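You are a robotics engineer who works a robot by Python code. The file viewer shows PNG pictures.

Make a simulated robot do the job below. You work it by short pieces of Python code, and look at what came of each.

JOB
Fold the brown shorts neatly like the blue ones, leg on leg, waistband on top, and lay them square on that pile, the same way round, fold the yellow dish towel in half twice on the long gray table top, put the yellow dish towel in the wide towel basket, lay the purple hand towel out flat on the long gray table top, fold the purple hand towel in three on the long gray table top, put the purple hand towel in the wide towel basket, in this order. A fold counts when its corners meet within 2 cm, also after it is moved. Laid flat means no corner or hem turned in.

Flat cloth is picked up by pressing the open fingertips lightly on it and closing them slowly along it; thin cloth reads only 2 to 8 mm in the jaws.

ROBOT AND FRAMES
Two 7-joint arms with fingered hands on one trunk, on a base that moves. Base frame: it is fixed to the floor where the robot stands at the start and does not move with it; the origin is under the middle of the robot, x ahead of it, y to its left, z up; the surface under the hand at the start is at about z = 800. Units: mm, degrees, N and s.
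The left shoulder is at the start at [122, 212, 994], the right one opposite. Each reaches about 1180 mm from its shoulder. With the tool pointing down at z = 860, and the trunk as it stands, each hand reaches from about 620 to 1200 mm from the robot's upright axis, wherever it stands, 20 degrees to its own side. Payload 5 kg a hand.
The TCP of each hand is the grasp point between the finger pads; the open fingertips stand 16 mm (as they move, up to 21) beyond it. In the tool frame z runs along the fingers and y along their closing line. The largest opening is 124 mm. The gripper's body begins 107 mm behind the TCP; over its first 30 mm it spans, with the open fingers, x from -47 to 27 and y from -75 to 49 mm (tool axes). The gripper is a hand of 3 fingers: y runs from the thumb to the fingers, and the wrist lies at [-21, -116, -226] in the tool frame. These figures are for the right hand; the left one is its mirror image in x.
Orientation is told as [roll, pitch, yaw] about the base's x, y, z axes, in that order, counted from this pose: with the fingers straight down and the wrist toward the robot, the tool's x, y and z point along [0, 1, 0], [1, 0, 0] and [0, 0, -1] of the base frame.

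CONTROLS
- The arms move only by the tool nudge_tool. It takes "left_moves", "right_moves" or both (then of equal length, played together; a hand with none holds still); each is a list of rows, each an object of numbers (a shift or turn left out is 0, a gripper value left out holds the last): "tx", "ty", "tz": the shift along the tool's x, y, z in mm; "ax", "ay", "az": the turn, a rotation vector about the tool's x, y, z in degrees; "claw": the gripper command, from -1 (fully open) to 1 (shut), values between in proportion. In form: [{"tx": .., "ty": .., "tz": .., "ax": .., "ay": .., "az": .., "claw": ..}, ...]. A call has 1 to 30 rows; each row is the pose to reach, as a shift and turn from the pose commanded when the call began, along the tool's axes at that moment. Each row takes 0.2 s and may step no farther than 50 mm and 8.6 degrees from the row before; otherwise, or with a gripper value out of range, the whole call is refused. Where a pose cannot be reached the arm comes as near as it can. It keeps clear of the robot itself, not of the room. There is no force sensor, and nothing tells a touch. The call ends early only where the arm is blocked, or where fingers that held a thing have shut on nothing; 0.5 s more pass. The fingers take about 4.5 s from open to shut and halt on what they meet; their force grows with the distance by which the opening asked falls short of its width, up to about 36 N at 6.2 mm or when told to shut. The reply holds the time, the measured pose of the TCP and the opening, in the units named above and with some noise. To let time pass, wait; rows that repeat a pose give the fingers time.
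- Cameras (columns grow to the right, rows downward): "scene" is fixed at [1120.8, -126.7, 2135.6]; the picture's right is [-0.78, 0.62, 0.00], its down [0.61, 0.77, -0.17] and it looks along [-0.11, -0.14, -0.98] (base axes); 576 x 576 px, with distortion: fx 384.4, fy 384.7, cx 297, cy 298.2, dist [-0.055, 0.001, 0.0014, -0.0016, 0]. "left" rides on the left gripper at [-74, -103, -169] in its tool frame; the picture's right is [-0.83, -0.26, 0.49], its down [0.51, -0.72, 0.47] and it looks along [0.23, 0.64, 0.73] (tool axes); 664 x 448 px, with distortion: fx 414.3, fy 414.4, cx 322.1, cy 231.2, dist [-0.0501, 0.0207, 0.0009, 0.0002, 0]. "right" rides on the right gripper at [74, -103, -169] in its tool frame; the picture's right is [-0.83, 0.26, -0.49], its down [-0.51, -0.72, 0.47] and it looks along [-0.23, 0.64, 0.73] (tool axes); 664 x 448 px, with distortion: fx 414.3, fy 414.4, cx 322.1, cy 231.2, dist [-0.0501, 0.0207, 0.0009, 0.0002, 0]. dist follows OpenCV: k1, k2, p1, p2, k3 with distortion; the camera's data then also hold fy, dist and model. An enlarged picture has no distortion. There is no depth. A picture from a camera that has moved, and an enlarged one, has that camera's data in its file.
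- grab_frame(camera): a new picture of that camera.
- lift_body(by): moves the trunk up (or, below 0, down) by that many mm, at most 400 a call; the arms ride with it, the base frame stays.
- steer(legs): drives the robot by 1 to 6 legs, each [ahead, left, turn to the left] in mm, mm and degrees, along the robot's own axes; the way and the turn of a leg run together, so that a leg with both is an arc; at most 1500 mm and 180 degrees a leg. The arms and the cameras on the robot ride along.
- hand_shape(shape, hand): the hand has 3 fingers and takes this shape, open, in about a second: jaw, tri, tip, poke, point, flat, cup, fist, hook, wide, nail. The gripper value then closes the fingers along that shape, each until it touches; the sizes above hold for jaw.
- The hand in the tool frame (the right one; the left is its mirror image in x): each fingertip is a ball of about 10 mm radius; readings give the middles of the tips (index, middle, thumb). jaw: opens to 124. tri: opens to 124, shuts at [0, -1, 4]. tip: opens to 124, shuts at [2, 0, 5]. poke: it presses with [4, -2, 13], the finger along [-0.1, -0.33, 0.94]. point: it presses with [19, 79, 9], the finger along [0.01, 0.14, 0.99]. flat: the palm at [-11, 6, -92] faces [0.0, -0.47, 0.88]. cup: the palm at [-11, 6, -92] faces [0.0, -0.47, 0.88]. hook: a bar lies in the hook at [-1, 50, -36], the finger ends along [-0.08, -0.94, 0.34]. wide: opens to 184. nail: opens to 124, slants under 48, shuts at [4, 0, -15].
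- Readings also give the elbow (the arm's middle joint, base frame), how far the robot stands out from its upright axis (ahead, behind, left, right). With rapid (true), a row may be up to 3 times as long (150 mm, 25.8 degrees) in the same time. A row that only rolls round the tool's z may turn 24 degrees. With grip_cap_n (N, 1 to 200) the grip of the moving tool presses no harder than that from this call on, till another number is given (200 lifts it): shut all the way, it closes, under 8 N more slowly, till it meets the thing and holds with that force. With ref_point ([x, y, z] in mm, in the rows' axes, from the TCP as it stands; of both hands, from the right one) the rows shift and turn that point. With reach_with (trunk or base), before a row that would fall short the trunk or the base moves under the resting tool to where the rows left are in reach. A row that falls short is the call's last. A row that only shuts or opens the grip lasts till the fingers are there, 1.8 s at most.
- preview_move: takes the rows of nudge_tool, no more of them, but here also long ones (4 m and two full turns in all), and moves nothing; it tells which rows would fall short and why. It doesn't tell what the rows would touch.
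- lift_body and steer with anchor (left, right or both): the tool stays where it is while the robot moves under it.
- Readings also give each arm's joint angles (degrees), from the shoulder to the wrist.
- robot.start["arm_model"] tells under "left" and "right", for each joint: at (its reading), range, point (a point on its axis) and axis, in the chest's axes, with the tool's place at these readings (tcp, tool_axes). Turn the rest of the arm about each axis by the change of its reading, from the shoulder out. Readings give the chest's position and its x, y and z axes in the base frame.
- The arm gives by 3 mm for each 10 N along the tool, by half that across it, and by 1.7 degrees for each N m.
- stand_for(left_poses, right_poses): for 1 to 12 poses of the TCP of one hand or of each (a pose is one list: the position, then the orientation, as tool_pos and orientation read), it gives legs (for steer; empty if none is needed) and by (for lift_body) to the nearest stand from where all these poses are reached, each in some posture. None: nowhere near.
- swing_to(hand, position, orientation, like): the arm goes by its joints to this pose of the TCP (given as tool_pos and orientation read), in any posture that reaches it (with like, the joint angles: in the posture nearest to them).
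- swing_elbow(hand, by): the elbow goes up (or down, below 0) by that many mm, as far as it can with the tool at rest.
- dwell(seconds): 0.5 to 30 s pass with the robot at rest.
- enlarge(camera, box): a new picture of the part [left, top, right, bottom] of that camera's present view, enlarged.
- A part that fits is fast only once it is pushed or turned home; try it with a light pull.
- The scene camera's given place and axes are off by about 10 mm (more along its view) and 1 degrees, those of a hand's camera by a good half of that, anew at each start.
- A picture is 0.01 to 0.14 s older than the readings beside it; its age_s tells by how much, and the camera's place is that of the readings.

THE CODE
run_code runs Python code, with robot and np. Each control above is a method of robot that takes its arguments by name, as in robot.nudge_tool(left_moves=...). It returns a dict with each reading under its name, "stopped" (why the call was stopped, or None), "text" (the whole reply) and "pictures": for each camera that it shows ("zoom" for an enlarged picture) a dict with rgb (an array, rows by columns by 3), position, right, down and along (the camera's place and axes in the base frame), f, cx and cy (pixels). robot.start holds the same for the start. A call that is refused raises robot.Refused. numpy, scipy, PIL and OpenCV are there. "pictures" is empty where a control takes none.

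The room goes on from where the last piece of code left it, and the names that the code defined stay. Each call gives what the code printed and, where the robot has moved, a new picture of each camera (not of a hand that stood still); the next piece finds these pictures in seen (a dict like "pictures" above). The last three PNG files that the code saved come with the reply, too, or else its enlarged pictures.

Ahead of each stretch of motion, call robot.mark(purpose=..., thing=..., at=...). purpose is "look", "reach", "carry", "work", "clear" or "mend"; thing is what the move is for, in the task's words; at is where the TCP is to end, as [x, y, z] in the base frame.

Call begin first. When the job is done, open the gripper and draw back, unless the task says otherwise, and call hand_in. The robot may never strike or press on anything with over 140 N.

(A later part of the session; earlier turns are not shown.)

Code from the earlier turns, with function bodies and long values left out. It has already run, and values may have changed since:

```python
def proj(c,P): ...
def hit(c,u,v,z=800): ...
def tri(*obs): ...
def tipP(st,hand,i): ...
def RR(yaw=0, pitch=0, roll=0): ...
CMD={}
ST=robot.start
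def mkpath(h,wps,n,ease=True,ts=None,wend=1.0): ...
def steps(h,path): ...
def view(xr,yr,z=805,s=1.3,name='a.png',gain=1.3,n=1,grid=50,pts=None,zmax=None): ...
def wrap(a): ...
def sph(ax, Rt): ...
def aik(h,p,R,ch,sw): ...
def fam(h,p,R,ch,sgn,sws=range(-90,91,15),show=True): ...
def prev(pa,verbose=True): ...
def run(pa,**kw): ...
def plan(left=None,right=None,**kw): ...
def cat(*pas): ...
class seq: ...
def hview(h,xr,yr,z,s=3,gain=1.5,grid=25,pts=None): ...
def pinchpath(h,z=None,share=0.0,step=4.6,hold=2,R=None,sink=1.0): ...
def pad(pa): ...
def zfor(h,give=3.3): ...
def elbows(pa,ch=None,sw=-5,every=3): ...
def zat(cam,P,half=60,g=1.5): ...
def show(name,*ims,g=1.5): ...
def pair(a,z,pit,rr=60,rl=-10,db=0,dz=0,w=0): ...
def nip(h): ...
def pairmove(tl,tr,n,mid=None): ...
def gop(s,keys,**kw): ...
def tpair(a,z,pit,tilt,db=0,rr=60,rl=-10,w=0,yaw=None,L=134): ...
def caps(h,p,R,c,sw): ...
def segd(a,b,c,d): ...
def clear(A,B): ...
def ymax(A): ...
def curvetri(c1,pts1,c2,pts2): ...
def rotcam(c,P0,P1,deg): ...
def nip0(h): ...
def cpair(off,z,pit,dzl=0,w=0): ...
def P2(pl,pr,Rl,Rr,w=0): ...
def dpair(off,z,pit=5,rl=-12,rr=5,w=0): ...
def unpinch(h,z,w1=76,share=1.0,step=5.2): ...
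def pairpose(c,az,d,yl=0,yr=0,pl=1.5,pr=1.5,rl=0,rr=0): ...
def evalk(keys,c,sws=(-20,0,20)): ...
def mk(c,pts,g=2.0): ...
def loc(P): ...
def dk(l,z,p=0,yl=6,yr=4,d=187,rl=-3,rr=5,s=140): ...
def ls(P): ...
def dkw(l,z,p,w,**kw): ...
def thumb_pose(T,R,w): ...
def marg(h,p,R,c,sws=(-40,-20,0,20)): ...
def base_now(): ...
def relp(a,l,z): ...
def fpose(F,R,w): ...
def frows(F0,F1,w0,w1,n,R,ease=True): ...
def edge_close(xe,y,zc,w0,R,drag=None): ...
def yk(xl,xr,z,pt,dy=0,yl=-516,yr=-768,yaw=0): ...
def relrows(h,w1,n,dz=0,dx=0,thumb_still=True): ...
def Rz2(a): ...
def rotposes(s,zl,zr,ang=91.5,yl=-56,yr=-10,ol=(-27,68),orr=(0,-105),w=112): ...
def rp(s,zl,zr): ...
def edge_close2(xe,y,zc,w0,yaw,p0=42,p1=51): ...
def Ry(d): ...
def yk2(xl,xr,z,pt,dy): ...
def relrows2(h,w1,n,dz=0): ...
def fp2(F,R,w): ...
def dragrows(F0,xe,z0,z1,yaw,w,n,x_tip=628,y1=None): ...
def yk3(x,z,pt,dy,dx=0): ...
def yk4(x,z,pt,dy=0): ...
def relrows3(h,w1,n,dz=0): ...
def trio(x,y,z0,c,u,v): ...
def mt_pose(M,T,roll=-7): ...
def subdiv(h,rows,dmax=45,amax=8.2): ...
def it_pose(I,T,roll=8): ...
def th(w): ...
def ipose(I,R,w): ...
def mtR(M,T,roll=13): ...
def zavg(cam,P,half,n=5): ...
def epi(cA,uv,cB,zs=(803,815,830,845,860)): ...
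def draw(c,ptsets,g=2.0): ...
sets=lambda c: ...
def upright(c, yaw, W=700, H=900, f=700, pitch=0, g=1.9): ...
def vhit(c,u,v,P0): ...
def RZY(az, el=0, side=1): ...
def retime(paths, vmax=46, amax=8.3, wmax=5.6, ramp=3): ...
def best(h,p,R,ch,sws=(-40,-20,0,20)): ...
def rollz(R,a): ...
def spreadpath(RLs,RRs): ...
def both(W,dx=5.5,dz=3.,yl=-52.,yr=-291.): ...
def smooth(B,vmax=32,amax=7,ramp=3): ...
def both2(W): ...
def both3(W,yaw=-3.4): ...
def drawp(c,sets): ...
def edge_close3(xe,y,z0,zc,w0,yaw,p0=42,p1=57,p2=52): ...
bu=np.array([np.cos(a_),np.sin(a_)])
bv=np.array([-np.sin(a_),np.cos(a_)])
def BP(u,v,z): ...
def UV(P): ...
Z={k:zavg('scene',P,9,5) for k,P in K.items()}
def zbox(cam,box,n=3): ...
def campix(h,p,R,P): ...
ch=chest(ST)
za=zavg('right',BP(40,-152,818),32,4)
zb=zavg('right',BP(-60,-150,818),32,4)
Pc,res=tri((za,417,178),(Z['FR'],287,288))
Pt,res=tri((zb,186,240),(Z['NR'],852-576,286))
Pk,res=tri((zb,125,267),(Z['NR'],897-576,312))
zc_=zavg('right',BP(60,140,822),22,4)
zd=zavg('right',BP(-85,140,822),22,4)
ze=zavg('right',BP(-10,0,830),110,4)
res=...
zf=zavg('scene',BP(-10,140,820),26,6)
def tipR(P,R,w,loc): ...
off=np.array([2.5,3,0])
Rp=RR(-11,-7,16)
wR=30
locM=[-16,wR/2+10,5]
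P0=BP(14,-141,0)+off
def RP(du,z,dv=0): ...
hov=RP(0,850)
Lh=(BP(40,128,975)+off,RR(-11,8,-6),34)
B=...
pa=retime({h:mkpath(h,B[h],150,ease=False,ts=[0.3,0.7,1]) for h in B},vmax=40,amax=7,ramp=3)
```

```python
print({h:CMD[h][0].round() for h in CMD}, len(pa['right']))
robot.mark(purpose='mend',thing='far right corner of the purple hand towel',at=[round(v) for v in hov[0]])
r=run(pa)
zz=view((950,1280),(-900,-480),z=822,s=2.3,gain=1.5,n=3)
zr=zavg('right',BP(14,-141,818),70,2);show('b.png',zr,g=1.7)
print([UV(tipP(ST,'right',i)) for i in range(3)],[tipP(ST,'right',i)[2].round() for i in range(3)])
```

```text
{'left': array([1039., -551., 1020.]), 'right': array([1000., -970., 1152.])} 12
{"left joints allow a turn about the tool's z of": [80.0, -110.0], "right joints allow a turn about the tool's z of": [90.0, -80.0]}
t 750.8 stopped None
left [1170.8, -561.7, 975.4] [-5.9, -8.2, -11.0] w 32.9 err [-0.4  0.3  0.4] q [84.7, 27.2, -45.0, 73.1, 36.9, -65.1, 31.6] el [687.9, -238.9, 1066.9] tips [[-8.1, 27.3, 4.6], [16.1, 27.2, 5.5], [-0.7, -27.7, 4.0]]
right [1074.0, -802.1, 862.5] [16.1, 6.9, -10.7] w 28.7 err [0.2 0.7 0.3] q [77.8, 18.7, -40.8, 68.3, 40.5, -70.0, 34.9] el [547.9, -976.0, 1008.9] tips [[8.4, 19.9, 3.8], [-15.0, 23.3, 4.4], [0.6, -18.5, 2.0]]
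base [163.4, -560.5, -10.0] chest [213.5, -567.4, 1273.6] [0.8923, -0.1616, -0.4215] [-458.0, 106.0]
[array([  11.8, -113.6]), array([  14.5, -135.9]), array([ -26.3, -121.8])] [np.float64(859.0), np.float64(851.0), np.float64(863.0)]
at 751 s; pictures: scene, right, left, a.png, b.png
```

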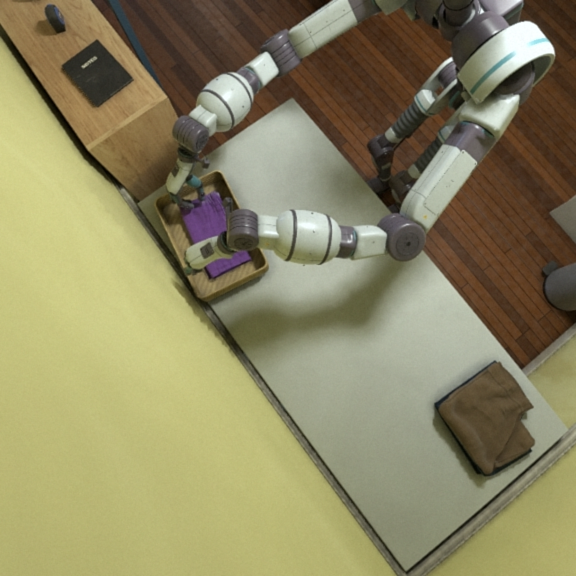

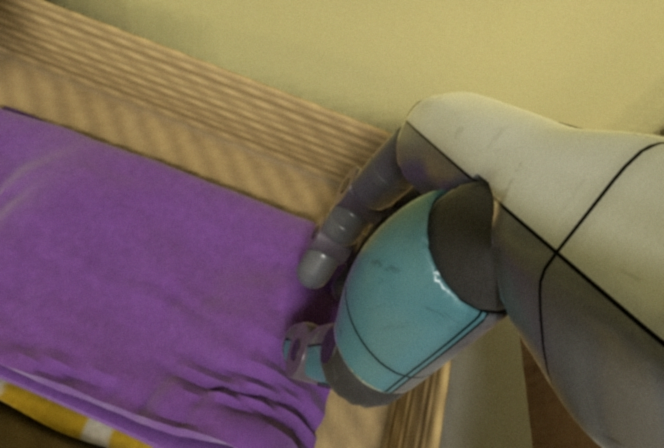

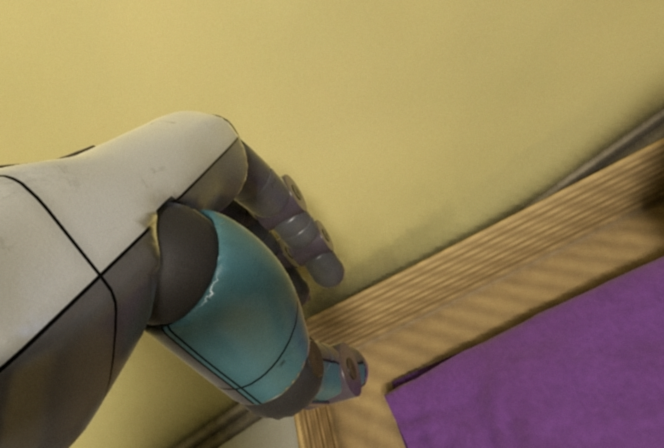

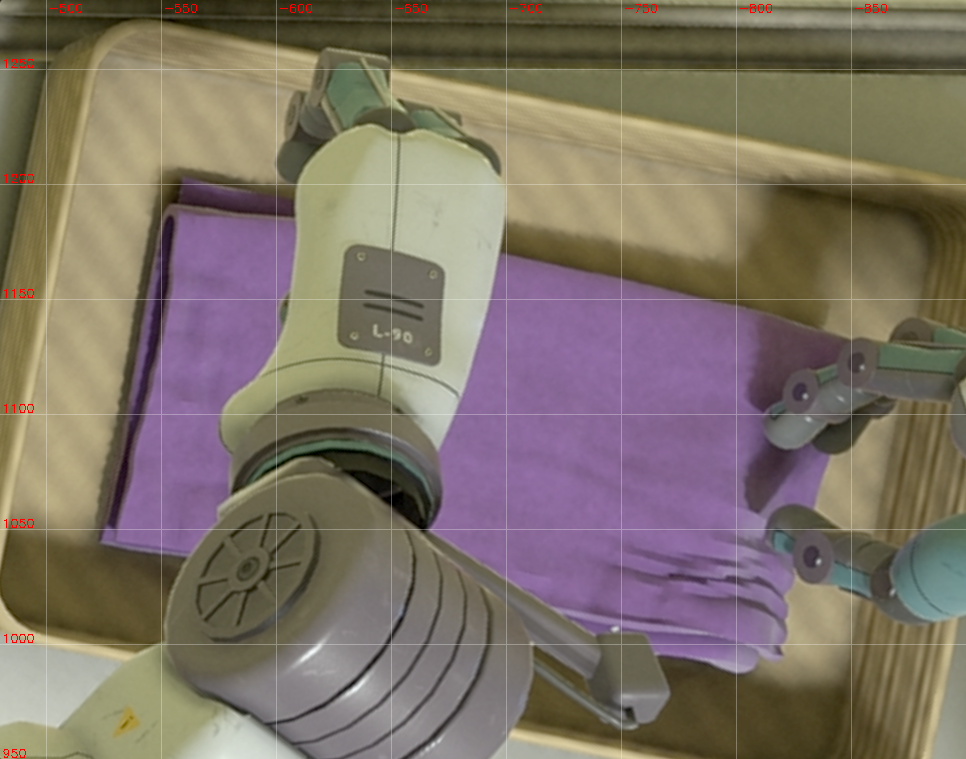

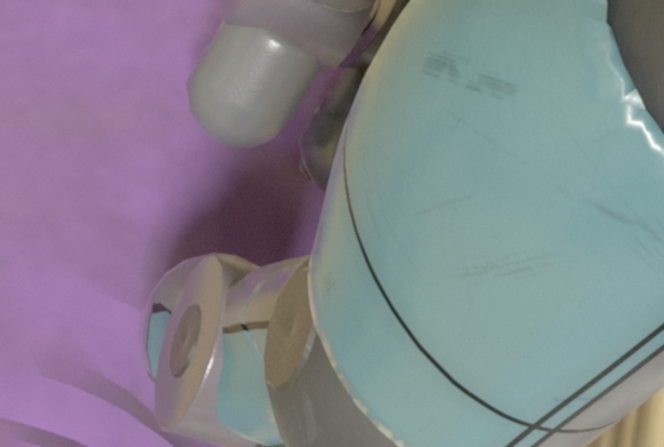

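```python
def RP2(du,z,dv=0,ro=26): return tipR(np.r_[P0[:2]+bu*du+bv*dv,z],RR(-11,-7,ro),wR,locM)
rows=[RP2(0,845,0,20),RP2(0,835,0,24),RP2(0,826,0),RP2(0,821,0),RP2(0,819,0)]+[RP2(d,819,0) for d in (3,9,17,25,30,32)]
c_=caps('right',rows[-1][0],rows[-1][1],ch,-30);print(c_['seg'][1][0].round(),c_['seg'][1][1].round())
robot.mark(purpose='mend',thing='far right corner of the purple hand towel',at=[round(v) for v in rows[-1][0]])
r=run({'right':rows})
print([UV(tipP(ST,'right',i)) for i in range(3)],[tipP(ST,'right',i)[2].round() for i in range(3)])
zz=view((950,1280),(-900,-480),z=822,s=2.3,gain=1.5,n=3)
```

```text
[  561. -1006.  1055.] [ 993. -909. 1039.]
{"right joints allow a turn about the tool's z of": [80.0, -50.0]}
t 753.4 stopped None
left [1170.2, -561.2, 975.5] [-5.9, -8.2, -10.9] w 32.9 err [-1.   0.8  0.5] q [84.7, 27.2, -45.0, 73.2, 36.9, -65.1, 31.7] el [687.9, -238.9, 1066.9] tips [[-8.1, 27.3, 4.6], [16.1, 27.2, 5.5], [-0.7, -27.7, 4.0]]
right [1104.7, -810.7, 836.0] [25.7, 6.9, -11.0] w 30.5 err [-0.4  0.1  2.5] q [77.4, 16.1, -36.0, 57.9, 47.2, -61.6, 28.7] el [554.0, -958.1, 1003.8] tips [[7.7, 24.0, 4.9], [-15.8, 23.9, 4.1], [0.4, -26.2, 4.6]]
base [163.4, -560.5, -10.0] chest [213.2, -567.2, 1273.5] [0.8925, -0.1616, -0.4211] [-458.0, 106.0]
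[array([  47.8, -116.3]), array([  46.5, -137.9]), array([  -2.4, -123.1])] [np.float64(832.0), np.float64(823.0), np.float64(835.0)]
at 753 s; pictures: scene, right, a.png
```

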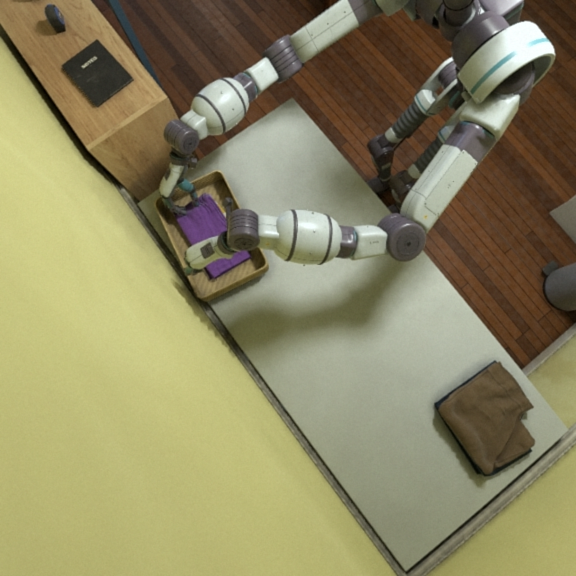

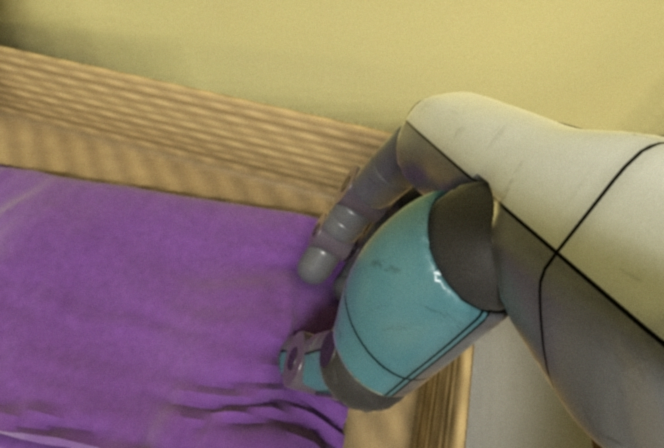

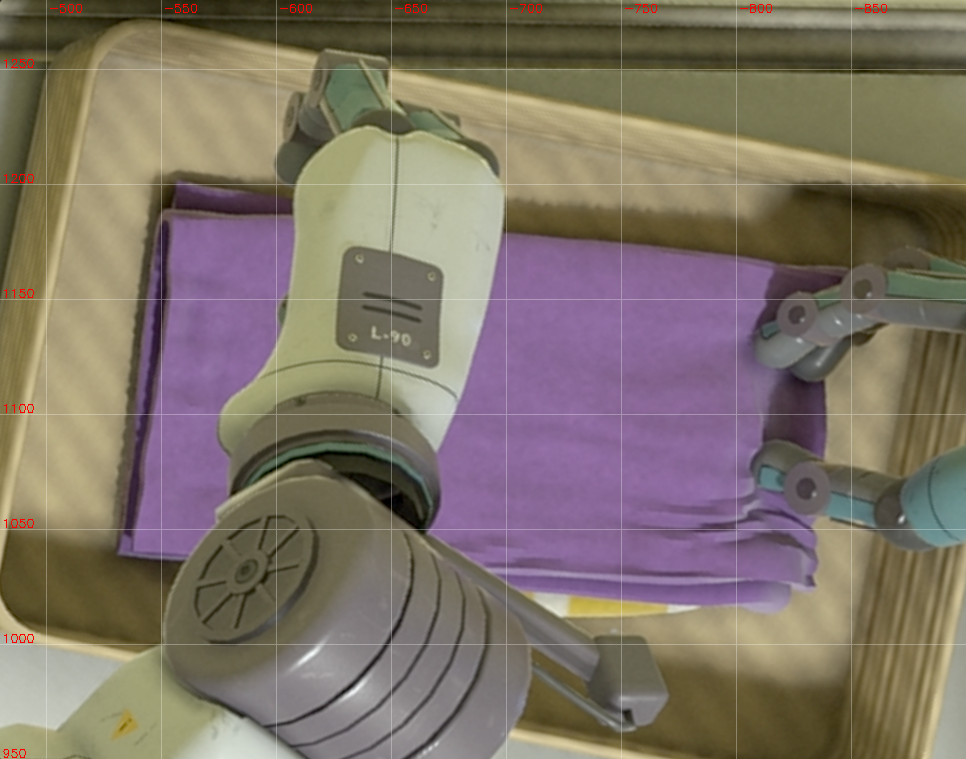

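```python
rows=[RP2(32,824),RP2(31,840),RP2(28,870,-2,24),RP2(20,905,-6,21),RP2(8,940,-12,18),RP2(-4,968,-18,16),RP2(-10,980,-20,15)]
robot.mark(purpose='clear',thing='purple hand towel',at=[round(v) for v in rows[-1][0]])
r=run({'right':rows})
zz=view((950,1280),(-900,-480),z=822,s=2.3,gain=1.5,n=3)
zFR=zavg('scene',BP(85,-150,820),9,5);zr=zavg('right',BP(70,-148,820),50,3);show('b.png',zFR,zr,g=1.7);print(zr['position'])
```

```text
{"right joints allow a turn about the tool's z of": [100.0, -90.0]}
t 755.3 stopped None
left [1170.6, -561.2, 975.1] [-5.9, -8.2, -10.9] w 32.9 err [-0.6  0.8  0.1] q [84.5, 27.2, -45.0, 73.1, 36.9, -65.0, 31.6] el [687.9, -238.9, 1066.9] tips [[-8.1, 27.3, 4.6], [16.1, 27.2, 5.5], [-0.7, -27.7, 4.0]]
right [1059.7, -820.0, 992.6] [15.0, 6.6, -11.0] w 30.8 err [-0.4  0.4  0.6] q [83.7, 21.6, -38.8, 75.7, 43.2, -81.5, 37.1] el [562.1, -1003.0, 1056.1] tips [[7.7, 24.0, 4.9], [-15.9, 24.8, 5.1], [0.4, -26.2, 4.6]]
base [163.4, -560.5, -10.0] chest [213.2, -567.0, 1274.5] [0.8931, -0.1617, -0.4199] [-458.0, 106.0]
[ 980.08 -782.8  1191.48]
at 755 s; pictures: scene, right, a.png, b.png
```

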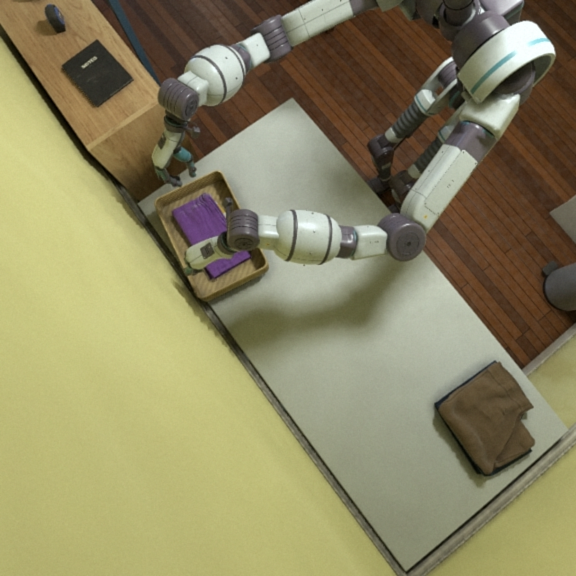

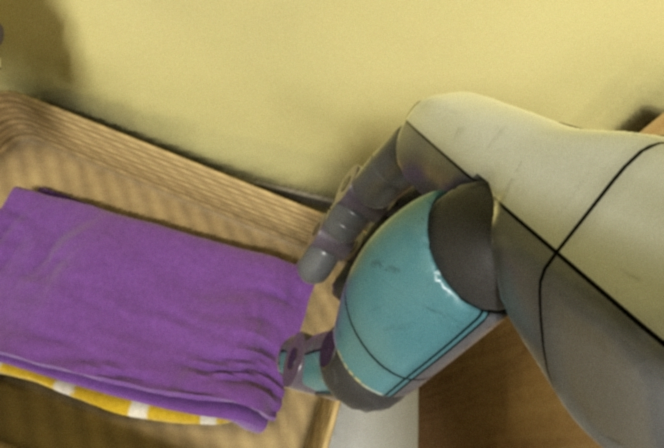

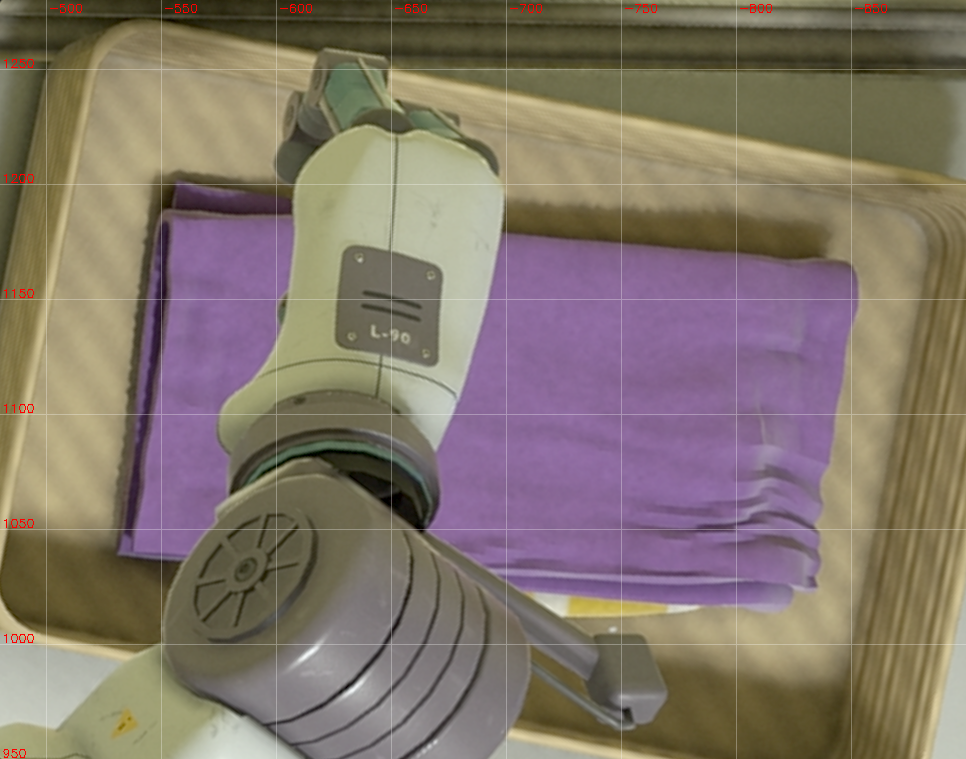

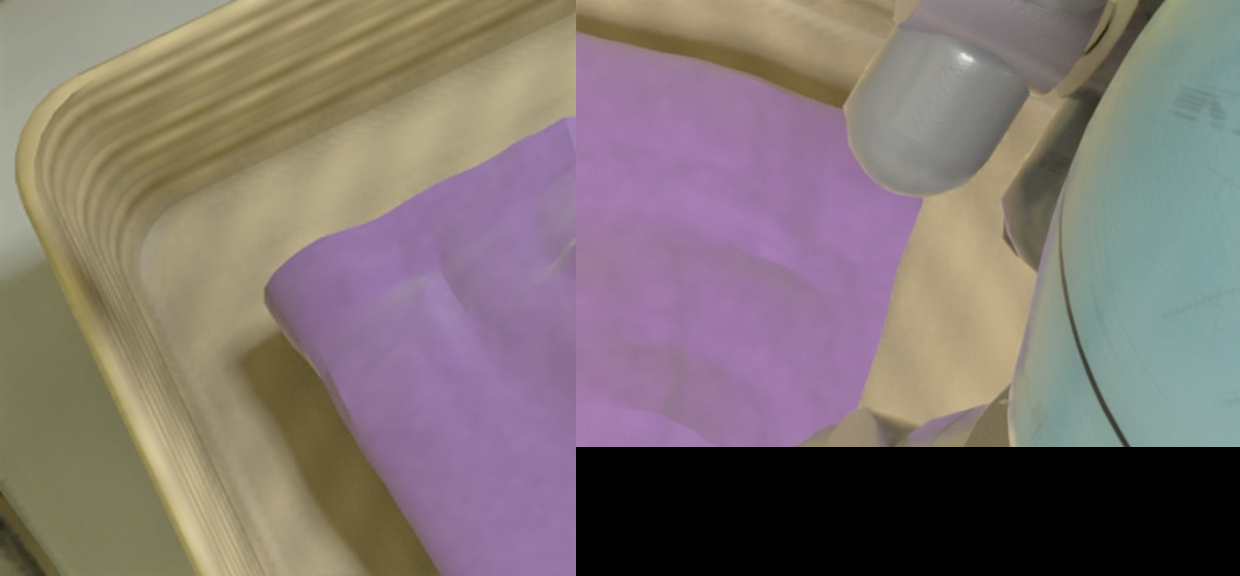

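```python
zF=zavg('scene',[1190,-556,818],9,5);zl=zavg('left',[1190,-556,818],50,3);zr=zavg('right',[1190,-556,818],30,3);zN=zavg('scene',[1040,-535,818],9,5)
show('a.png',zF,zN,g=1.7);show('b.png',zl,zr,g=1.7)
```

```text
at 755 s; pictures: a.png, b.png
```

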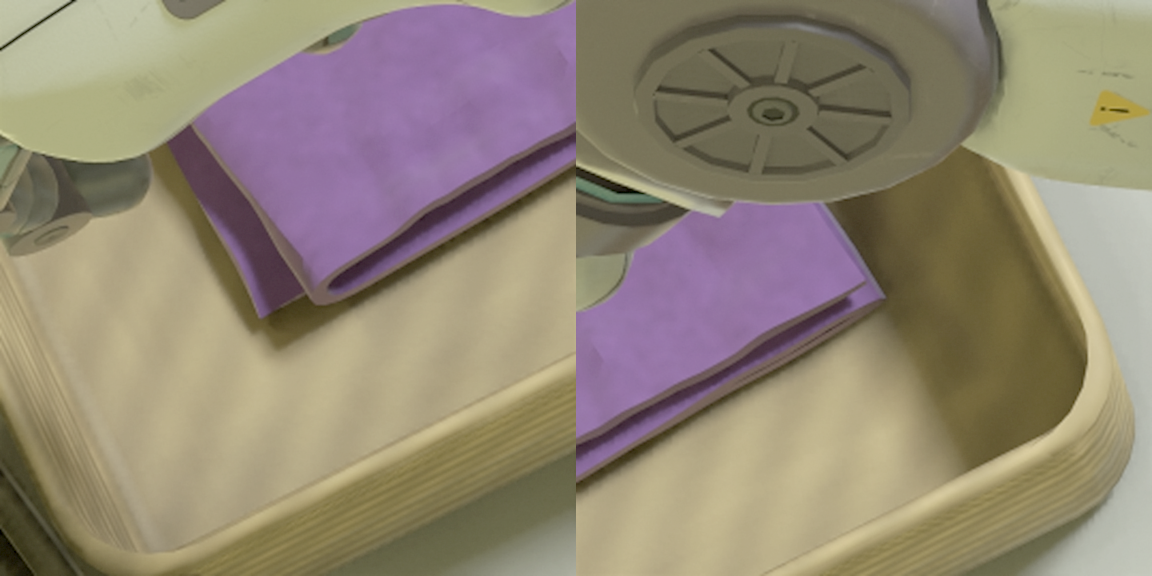

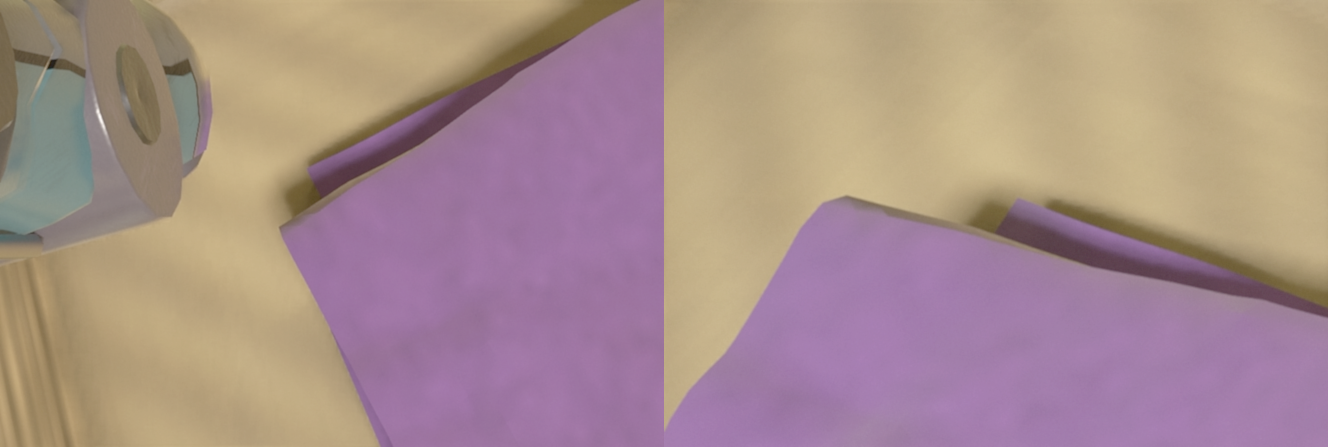

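```python
Bq,res=tri((zF,262,318),(zl,309,166),(zr,1019-664,200));print('bottom',Bq.round(1),res)
Aq,res=tri((zF,314,300),(zl,281,228),(zr,848-664,197));print('apex',Aq.round(1),res)
Bl,_=tri((zF,262,318),(zl,309,166));print(Bl.round(1))
T0q=hit(zN,864-576,284,822.6);K0q=hit(zN,884-576,297,810);print('NL top',T0q.round(1),'crease',K0q.round(1))
print('apex line',[hit(zF,u_,v_,826).round() for u_,v_ in [(314,300),(272,230),(235,178),(192,122)]])
print('bottom hem',[hit(zF,u_,v_,811).round() for u_,v_ in [(262,318),(230,252),(198,200),(167,143)]])
# told vs seen for the left tips
zt=zavg('scene',tipP(ST,'left',1),8,3);show('a.png',zt,g=1.8);print(proj(zt,tipP(ST,'left',1)),proj(zt,tipP(ST,'left',1)+[-3,-4,0]))
```

```text
bottom [1201.5 -558.2  813.3] [0.7, 2.4, 2.4]
apex [1187.8 -549.1  828.1] [0.6, 1.9, 2.2]
[1201.4 -557.5  818.1]
NL top [1041.3 -536.4  822.6] crease [1038.6 -534.6  810. ]
apex line [array([1188., -550.,  826.]), array([1186., -571.,  826.]), array([1185., -587.,  826.]), array([1185., -605.,  826.])]
bottom hem [array([1202., -560.,  811.]), array([1198., -578.,  811.]), array([1197., -594.,  811.]), array([1194., -610.,  811.])]
[294.82 300.07] [295.3  277.77]
at 755 s; pictures: a.png
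```

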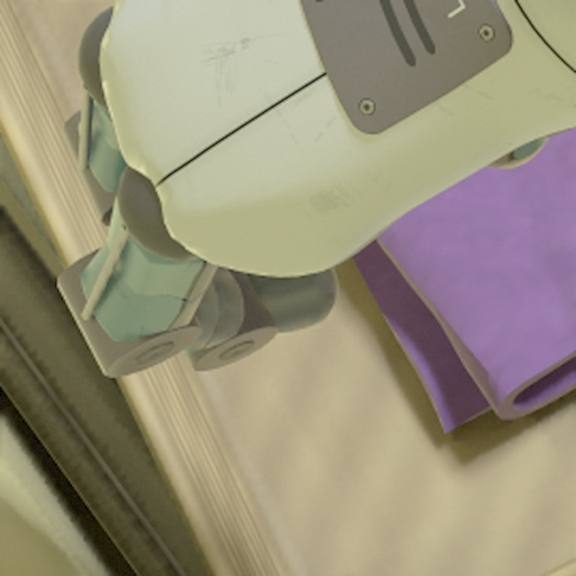

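```python
Tq=np.array([1159.5,-573.5,824.])
def LT(dx,dy,z,pt,w,ro=-6): return thumb_pose([Tq[0]+dx,Tq[1]+dy,z],RR(-4,pt,ro),w)
pa=smooth({'left':[LT(0,0,880,7,26),LT(0,0,840,7,25)]},vmax=32,ramp=2)
rows=pa['left'][:-1]+[LT(0,0,838,7,25),LT(0,0,829,7,25),LT(0,0,825,7,25),LT(0,0,824,7,25)]
robot.mark(purpose='mend',thing='far left corner of the purple hand towel',at=[round(v) for v in rows[-1][0]])
r=run({'left':rows})
print([tipP(ST,'left',i).round() for i in range(3)])
z1=zavg('scene',[1185,-565,825],13,3);z2=zavg('right',[1180,-570,825],40,3);show('a.png',z1,z2,g=1.8)
z3=zavg('left',[1180,-575,825],70,2);show('b.png',z3,g=1.8)
```

```text
{"left joints allow a turn about the tool's z of": [70.0, -80.0]}
t 757.3 stopped None
left [1181.2, -573.5, 833.2] [-6.2, -6.8, -4.0] w 25.4 err [-0.7  1.2  2.9] q [79.0, 21.9, -47.4, 62.8, 27.5, -56.1, 39.5] el [671.9, -278.1, 1020.0] tips [[-8.2, 22.1, 5.1], [15.8, 22.6, 4.3], [-0.1, -22.1, 2.7]]
right [1059.4, -819.7, 993.0] [15.1, 6.7, -10.9] w 30.8 err [-0.7  0.7  1. ] q [84.1, 21.9, -39.5, 75.6, 43.9, -81.2, 37.3] el [562.1, -1005.0, 1059.0] tips [[7.7, 24.0, 4.9], [-15.9, 24.8, 5.1], [0.4, -26.2, 4.6]]
base [163.4, -560.5, -10.0] chest [212.5, -566.9, 1274.5] [0.8934, -0.1618, -0.4192] [-458.0, 106.0]
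[array([1203., -584.,  832.]), array([1205., -560.,  830.]), array([1160., -572.,  828.])]
at 757 s; pictures: scene, left, a.png, b.png
```

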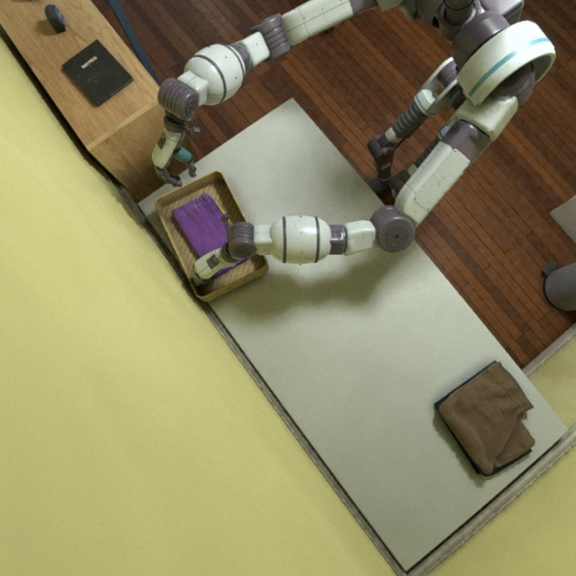

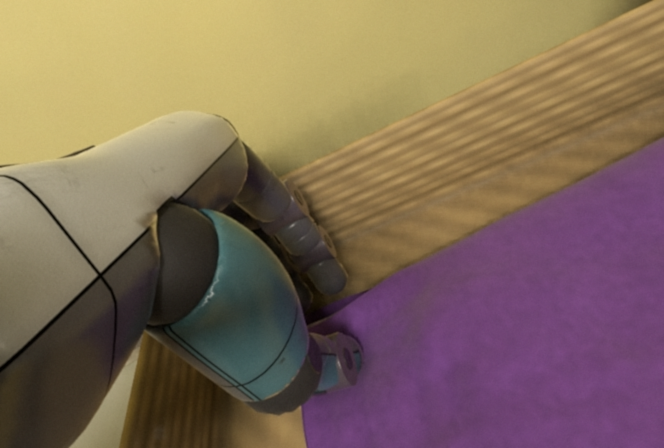

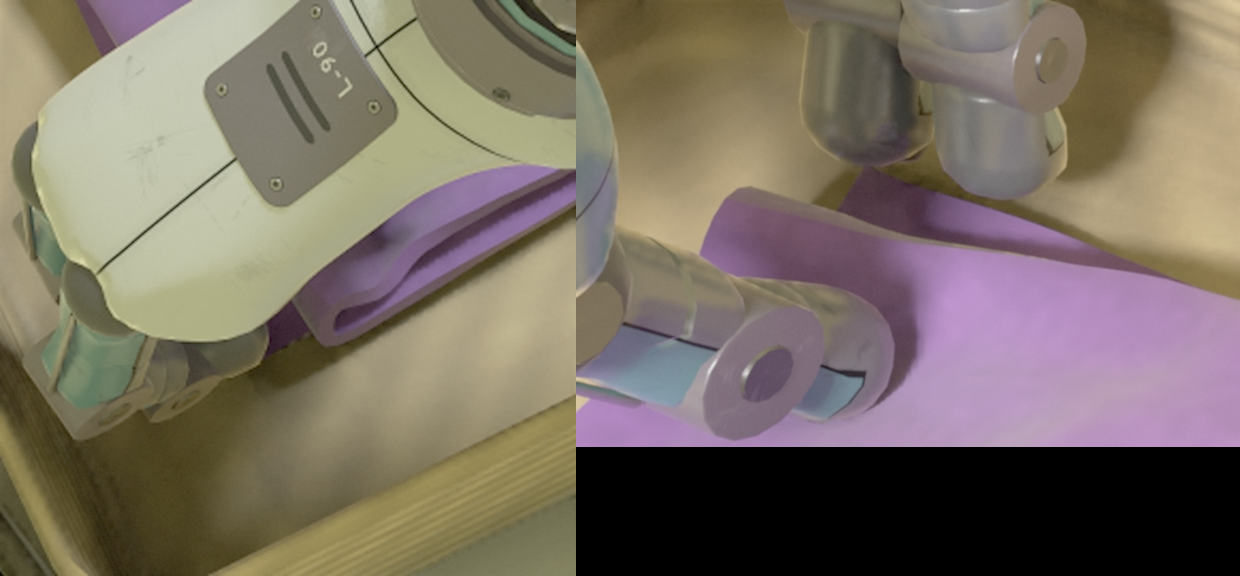

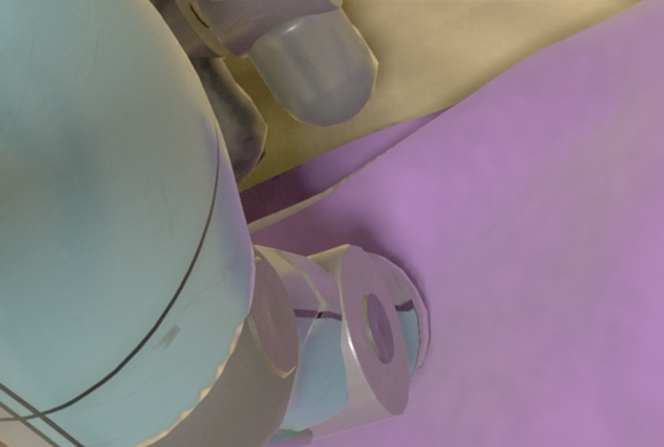

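```python
rows=[LT(0,0,824,5.5,20),LT(0,0,824,5.5,15),LT(0,0,824,6.5,10),LT(0,0,824.5,8,5),LT(0,0,825,10,0),LT(0,0,825,10,0),LT(0,0,826,10,0),LT(1,0,831,10,0),LT(3,0,839,10,0),LT(4,0,845,10,0)]
r=run({'left':rows})
print([tipP(ST,'left',i).round() for i in range(3)])
z1=zavg('scene',[1150,-565,825],20,3);z2=zavg('right',[1170,-570,835],45,3);show('a.png',z1,z2,g=1.8)
z3=zavg('left',[1175,-575,840],80,2);show('b.png',z3,g=1.8)
```

```text
{"left joints allow a turn about the tool's z of": [90.0, -90.0]}
t 759.7 stopped None
left [1172.5, -572.9, 850.9] [-6.2, -10.1, -4.0] w 0.0 err [-0.7  0.9  0.6] q [77.7, 24.2, -47.7, 68.8, 24.7, -56.4, 43.0] el [665.0, -259.0, 1013.7] tips [[-9.7, 7.0, 4.6], [11.0, 5.5, 4.5], [1.4, -10.0, 3.4]]
right [1059.8, -819.8, 993.2] [15.1, 6.7, -10.9] w 30.8 err [-0.3  0.6  1.2] q [84.2, 21.9, -39.5, 75.6, 43.9, -81.3, 37.4] el [561.9, -1005.0, 1057.8] tips [[7.7, 24.0, 4.9], [-15.9, 24.8, 5.1], [0.4, -26.2, 4.6]]
base [163.4, -560.5, -10.0] chest [213.3, -567.1, 1273.9] [0.8926, -0.1616, -0.4208] [-458.0, 106.0]
[array([1179., -584.,  849.]), array([1180., -563.,  846.]), array([1163., -571.,  846.])]
at 760 s; pictures: scene, left, a.png, b.png
```

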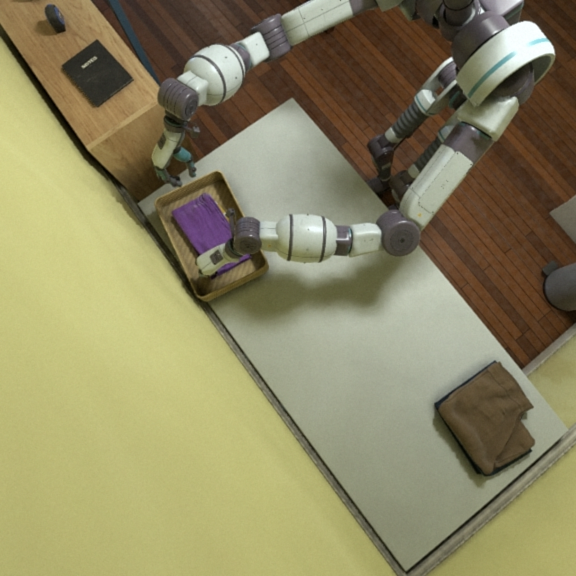

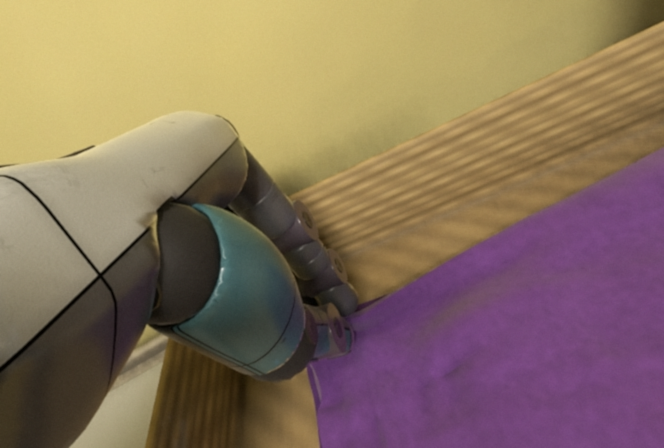

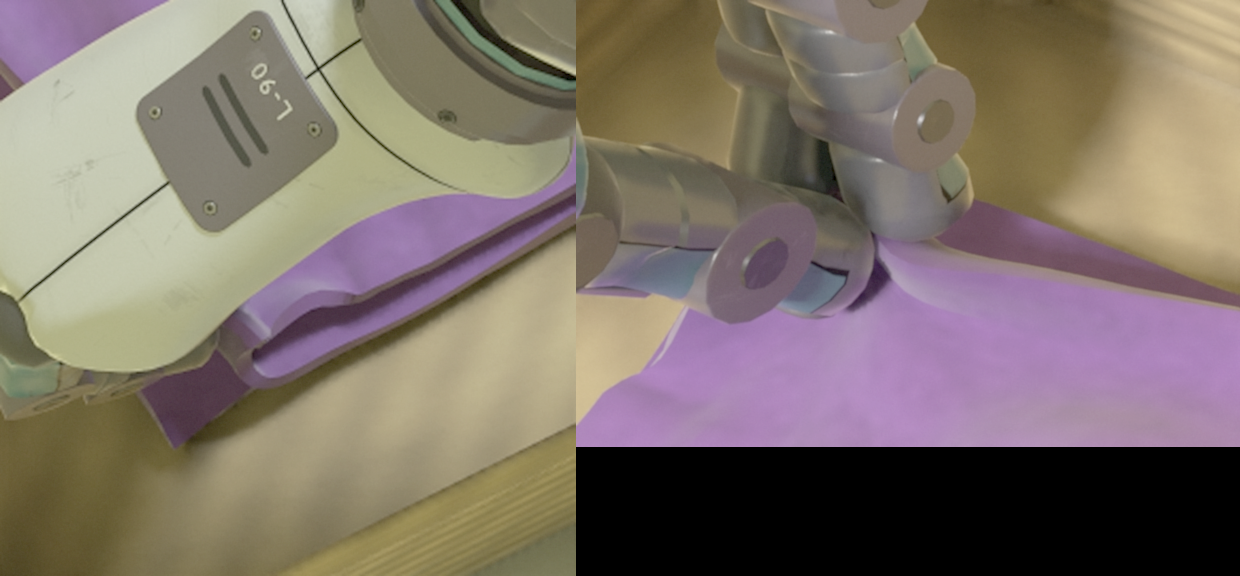

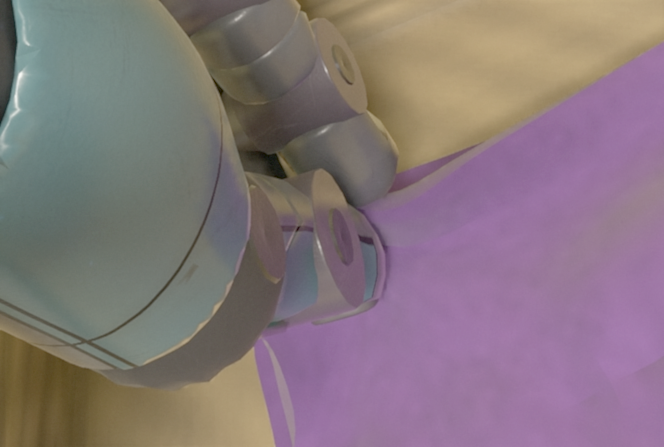

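```python
def LFT(Fx,Fz,Tx,Tz,y=-572.5,ro=-6,yaw=-4):
    d=np.hypot(Fx-Tx,Fz-Tz);w=max(0,d-20.5);pt=np.degrees(np.arctan2(Fz-Tz+1.3,Fx-Tx))
    return thumb_pose([Tx,y,Tz],RR(yaw,pt,ro),w)
rows=[LT(2,0,839,10,0),LT(0,0,833,8,0),LT(0,0,832,6,5.5),LT(0,0,832,4,11),LT(0,0,833,2,16.5),LT(0,0,835,-1,22),LFT(1205,831,1160,836),LFT(1205,828,1160,835.5),LFT(1205,827,1160,835)]
print([ (round(q[2],1),np.round(np.degrees(np.arcsin(q[1][2,1])))) for q in rows])
r=run({'left':rows})
print([tipP(ST,'left',i).round() for i in range(3)])
z1=zavg('scene',[1175,-560,825],14,3);z2=zavg('right',[1180,-570,825],40,3);show('a.png',z1,z2,g=1.8)
z3=zavg('left',[1180,-575,825],70,2);show('b.png',z3,g=1.8)
```

```text
[(0, np.float64(10.0)), (0, np.float64(8.0)), (5.5, np.float64(6.0)), (11, np.float64(4.0)), (16.5, np.float64(2.0)), (22, np.float64(-1.0)), (np.float64(24.8), np.float64(-5.0)), (np.float64(25.1), np.float64(-8.0)), (np.float64(25.2), np.float64(-8.0))]
{"left joints allow a turn about the tool's z of": [40.0, -50.0]}
t 761.9 stopped None
left [1182.4, -573.0, 836.1] [-5.9, 8.6, -3.8] w 23.8 err [-0.9  0.8  1.1] q [86.9, 16.2, -46.7, 47.1, 39.1, -66.0, 29.2] el [705.0, -330.9, 1068.0] tips [[-8.0, 21.8, 4.7], [15.2, 21.9, 4.6], [0.5, -23.5, 3.9]]
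right [1059.8, -820.0, 992.7] [15.0, 6.7, -10.9] w 30.8 err [-0.3  0.4  0.7] q [84.2, 21.9, -39.5, 75.6, 43.9, -81.3, 37.4] el [561.9, -1005.0, 1057.8] tips [[7.7, 24.0, 4.9], [-15.9, 24.8, 5.1], [0.4, -26.2, 4.6]]
base [163.4, -560.5, -10.0] chest [213.4, -567.4, 1273.9] [0.8926, -0.1616, -0.4209] [-458.0, 106.0]
[array([1203., -583.,  829.]), array([1204., -560.,  827.]), array([1159., -571.,  836.])]
at 762 s; pictures: scene, left, a.png, b.png
```

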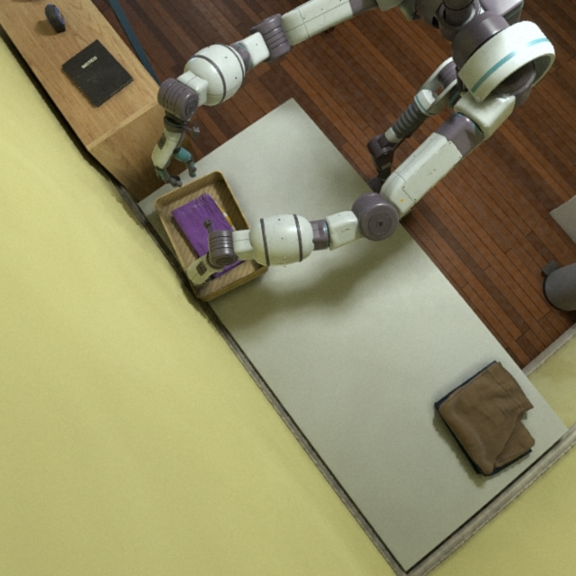

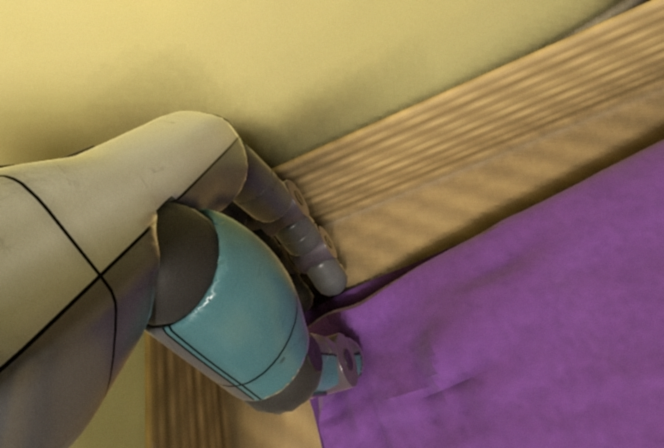

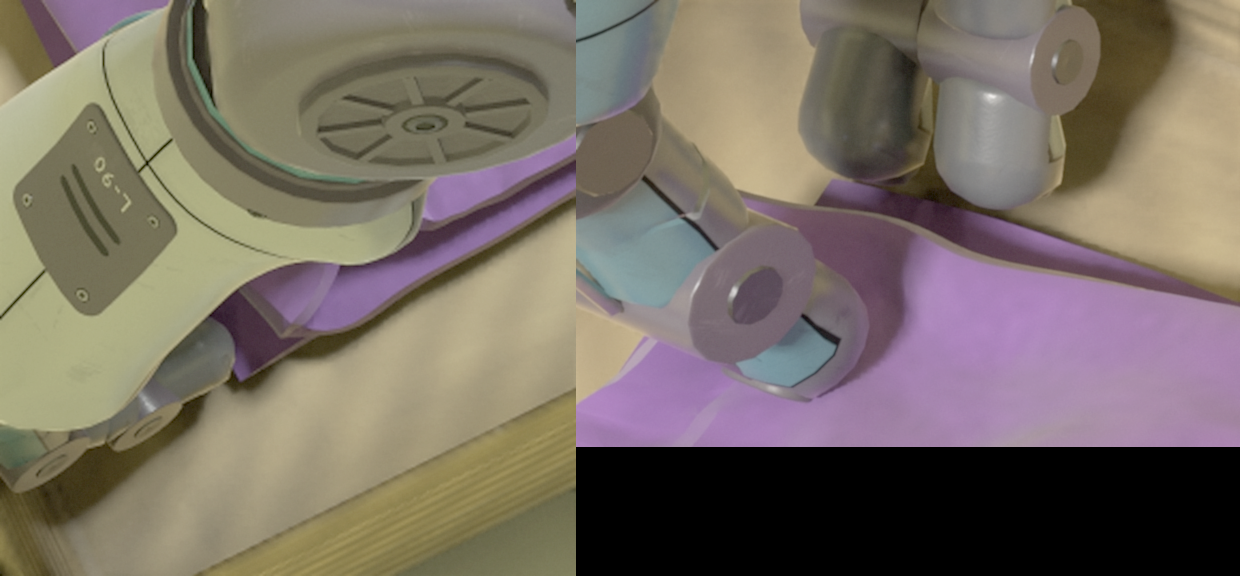

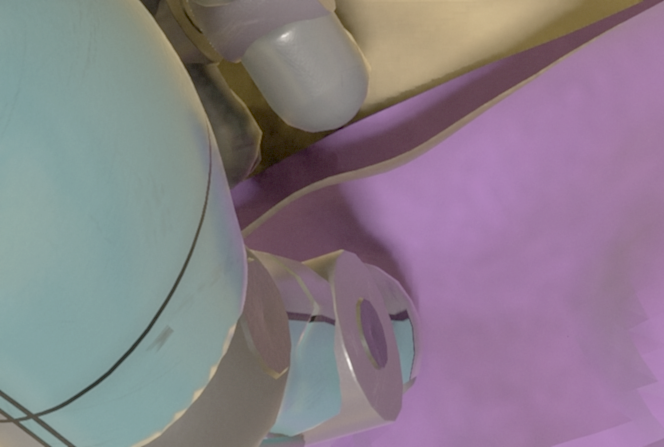

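```python
rows=[LFT(1200,828.5,1160,835),LFT(1195,829,1160,834.5),LFT(1190,830,1160,833.5),LFT(1185,831.5,1160,832.5),LFT(1180.5,832.5,1160,832),LFT(1180.4,833,1160,832),LFT(1180.4,834,1160,832.5)]
p,R,w=rows[-1];rows+=[(p+np.array([1,0,5.]),R,0),(p+np.array([3,0,11.]),R,0)]
print([ (round(float(q[2]),1),int(np.degrees(np.arcsin(q[1][2,1])))) for q in rows],steps('left',rows))
r=run({'left':rows})
print([tipP(ST,'left',i).round() for i in range(3)])
z1=zavg('scene',[1150,-555,825],20,3);z2=zavg('right',[1170,-570,835],45,3);show('a.png',z1,z2,g=1.8)
z3=zavg('left',[1175,-575,840],80,2);z4=zavg('scene',[1045,-535,818],9,3);show('b.png',z3,z4,g=1.8)
```

```text
[(20.0, -7), (14.9, -6), (9.7, -4), (4.5, 0), (0.0, 5), (0.0, 6), (0.0, 7), (0.0, 7), (0.0, 7)] (np.float64(6.324555320336759), np.float64(4.881699143029957))
{"left joints allow a turn about the tool's z of": [80.0, -90.0]}
t 764.2 stopped None
left [1172.8, -572.2, 849.1] [-6.0, -7.9, -4.0] w 0.0 err [-0.1  0.6  0.7] q [78.6, 23.7, -48.0, 67.1, 26.7, -57.7, 41.6] el [669.0, -264.2, 1021.2] tips [[-10.3, 0.3, 4.2], [9.6, 6.9, 7.0], [1.5, -7.8, 4.1]]
right [1059.8, -819.6, 992.8] [15.0, 6.7, -10.9] w 30.8 err [-0.3  0.8  0.8] q [84.1, 21.9, -39.5, 75.6, 43.9, -81.2, 37.3] el [561.9, -1005.1, 1059.1] tips [[7.7, 24.0, 4.9], [-15.9, 24.8, 5.1], [0.4, -26.2, 4.6]]
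base [163.4, -560.4, -10.0] chest [213.3, -566.9, 1274.6] [0.8932, -0.1618, -0.4196] [-458.0, 106.0]
[array([1173., -583.,  846.]), array([1181., -564.,  842.]), array([1166., -571.,  844.])]
at 764 s; pictures: scene, left, a.png, b.png
```

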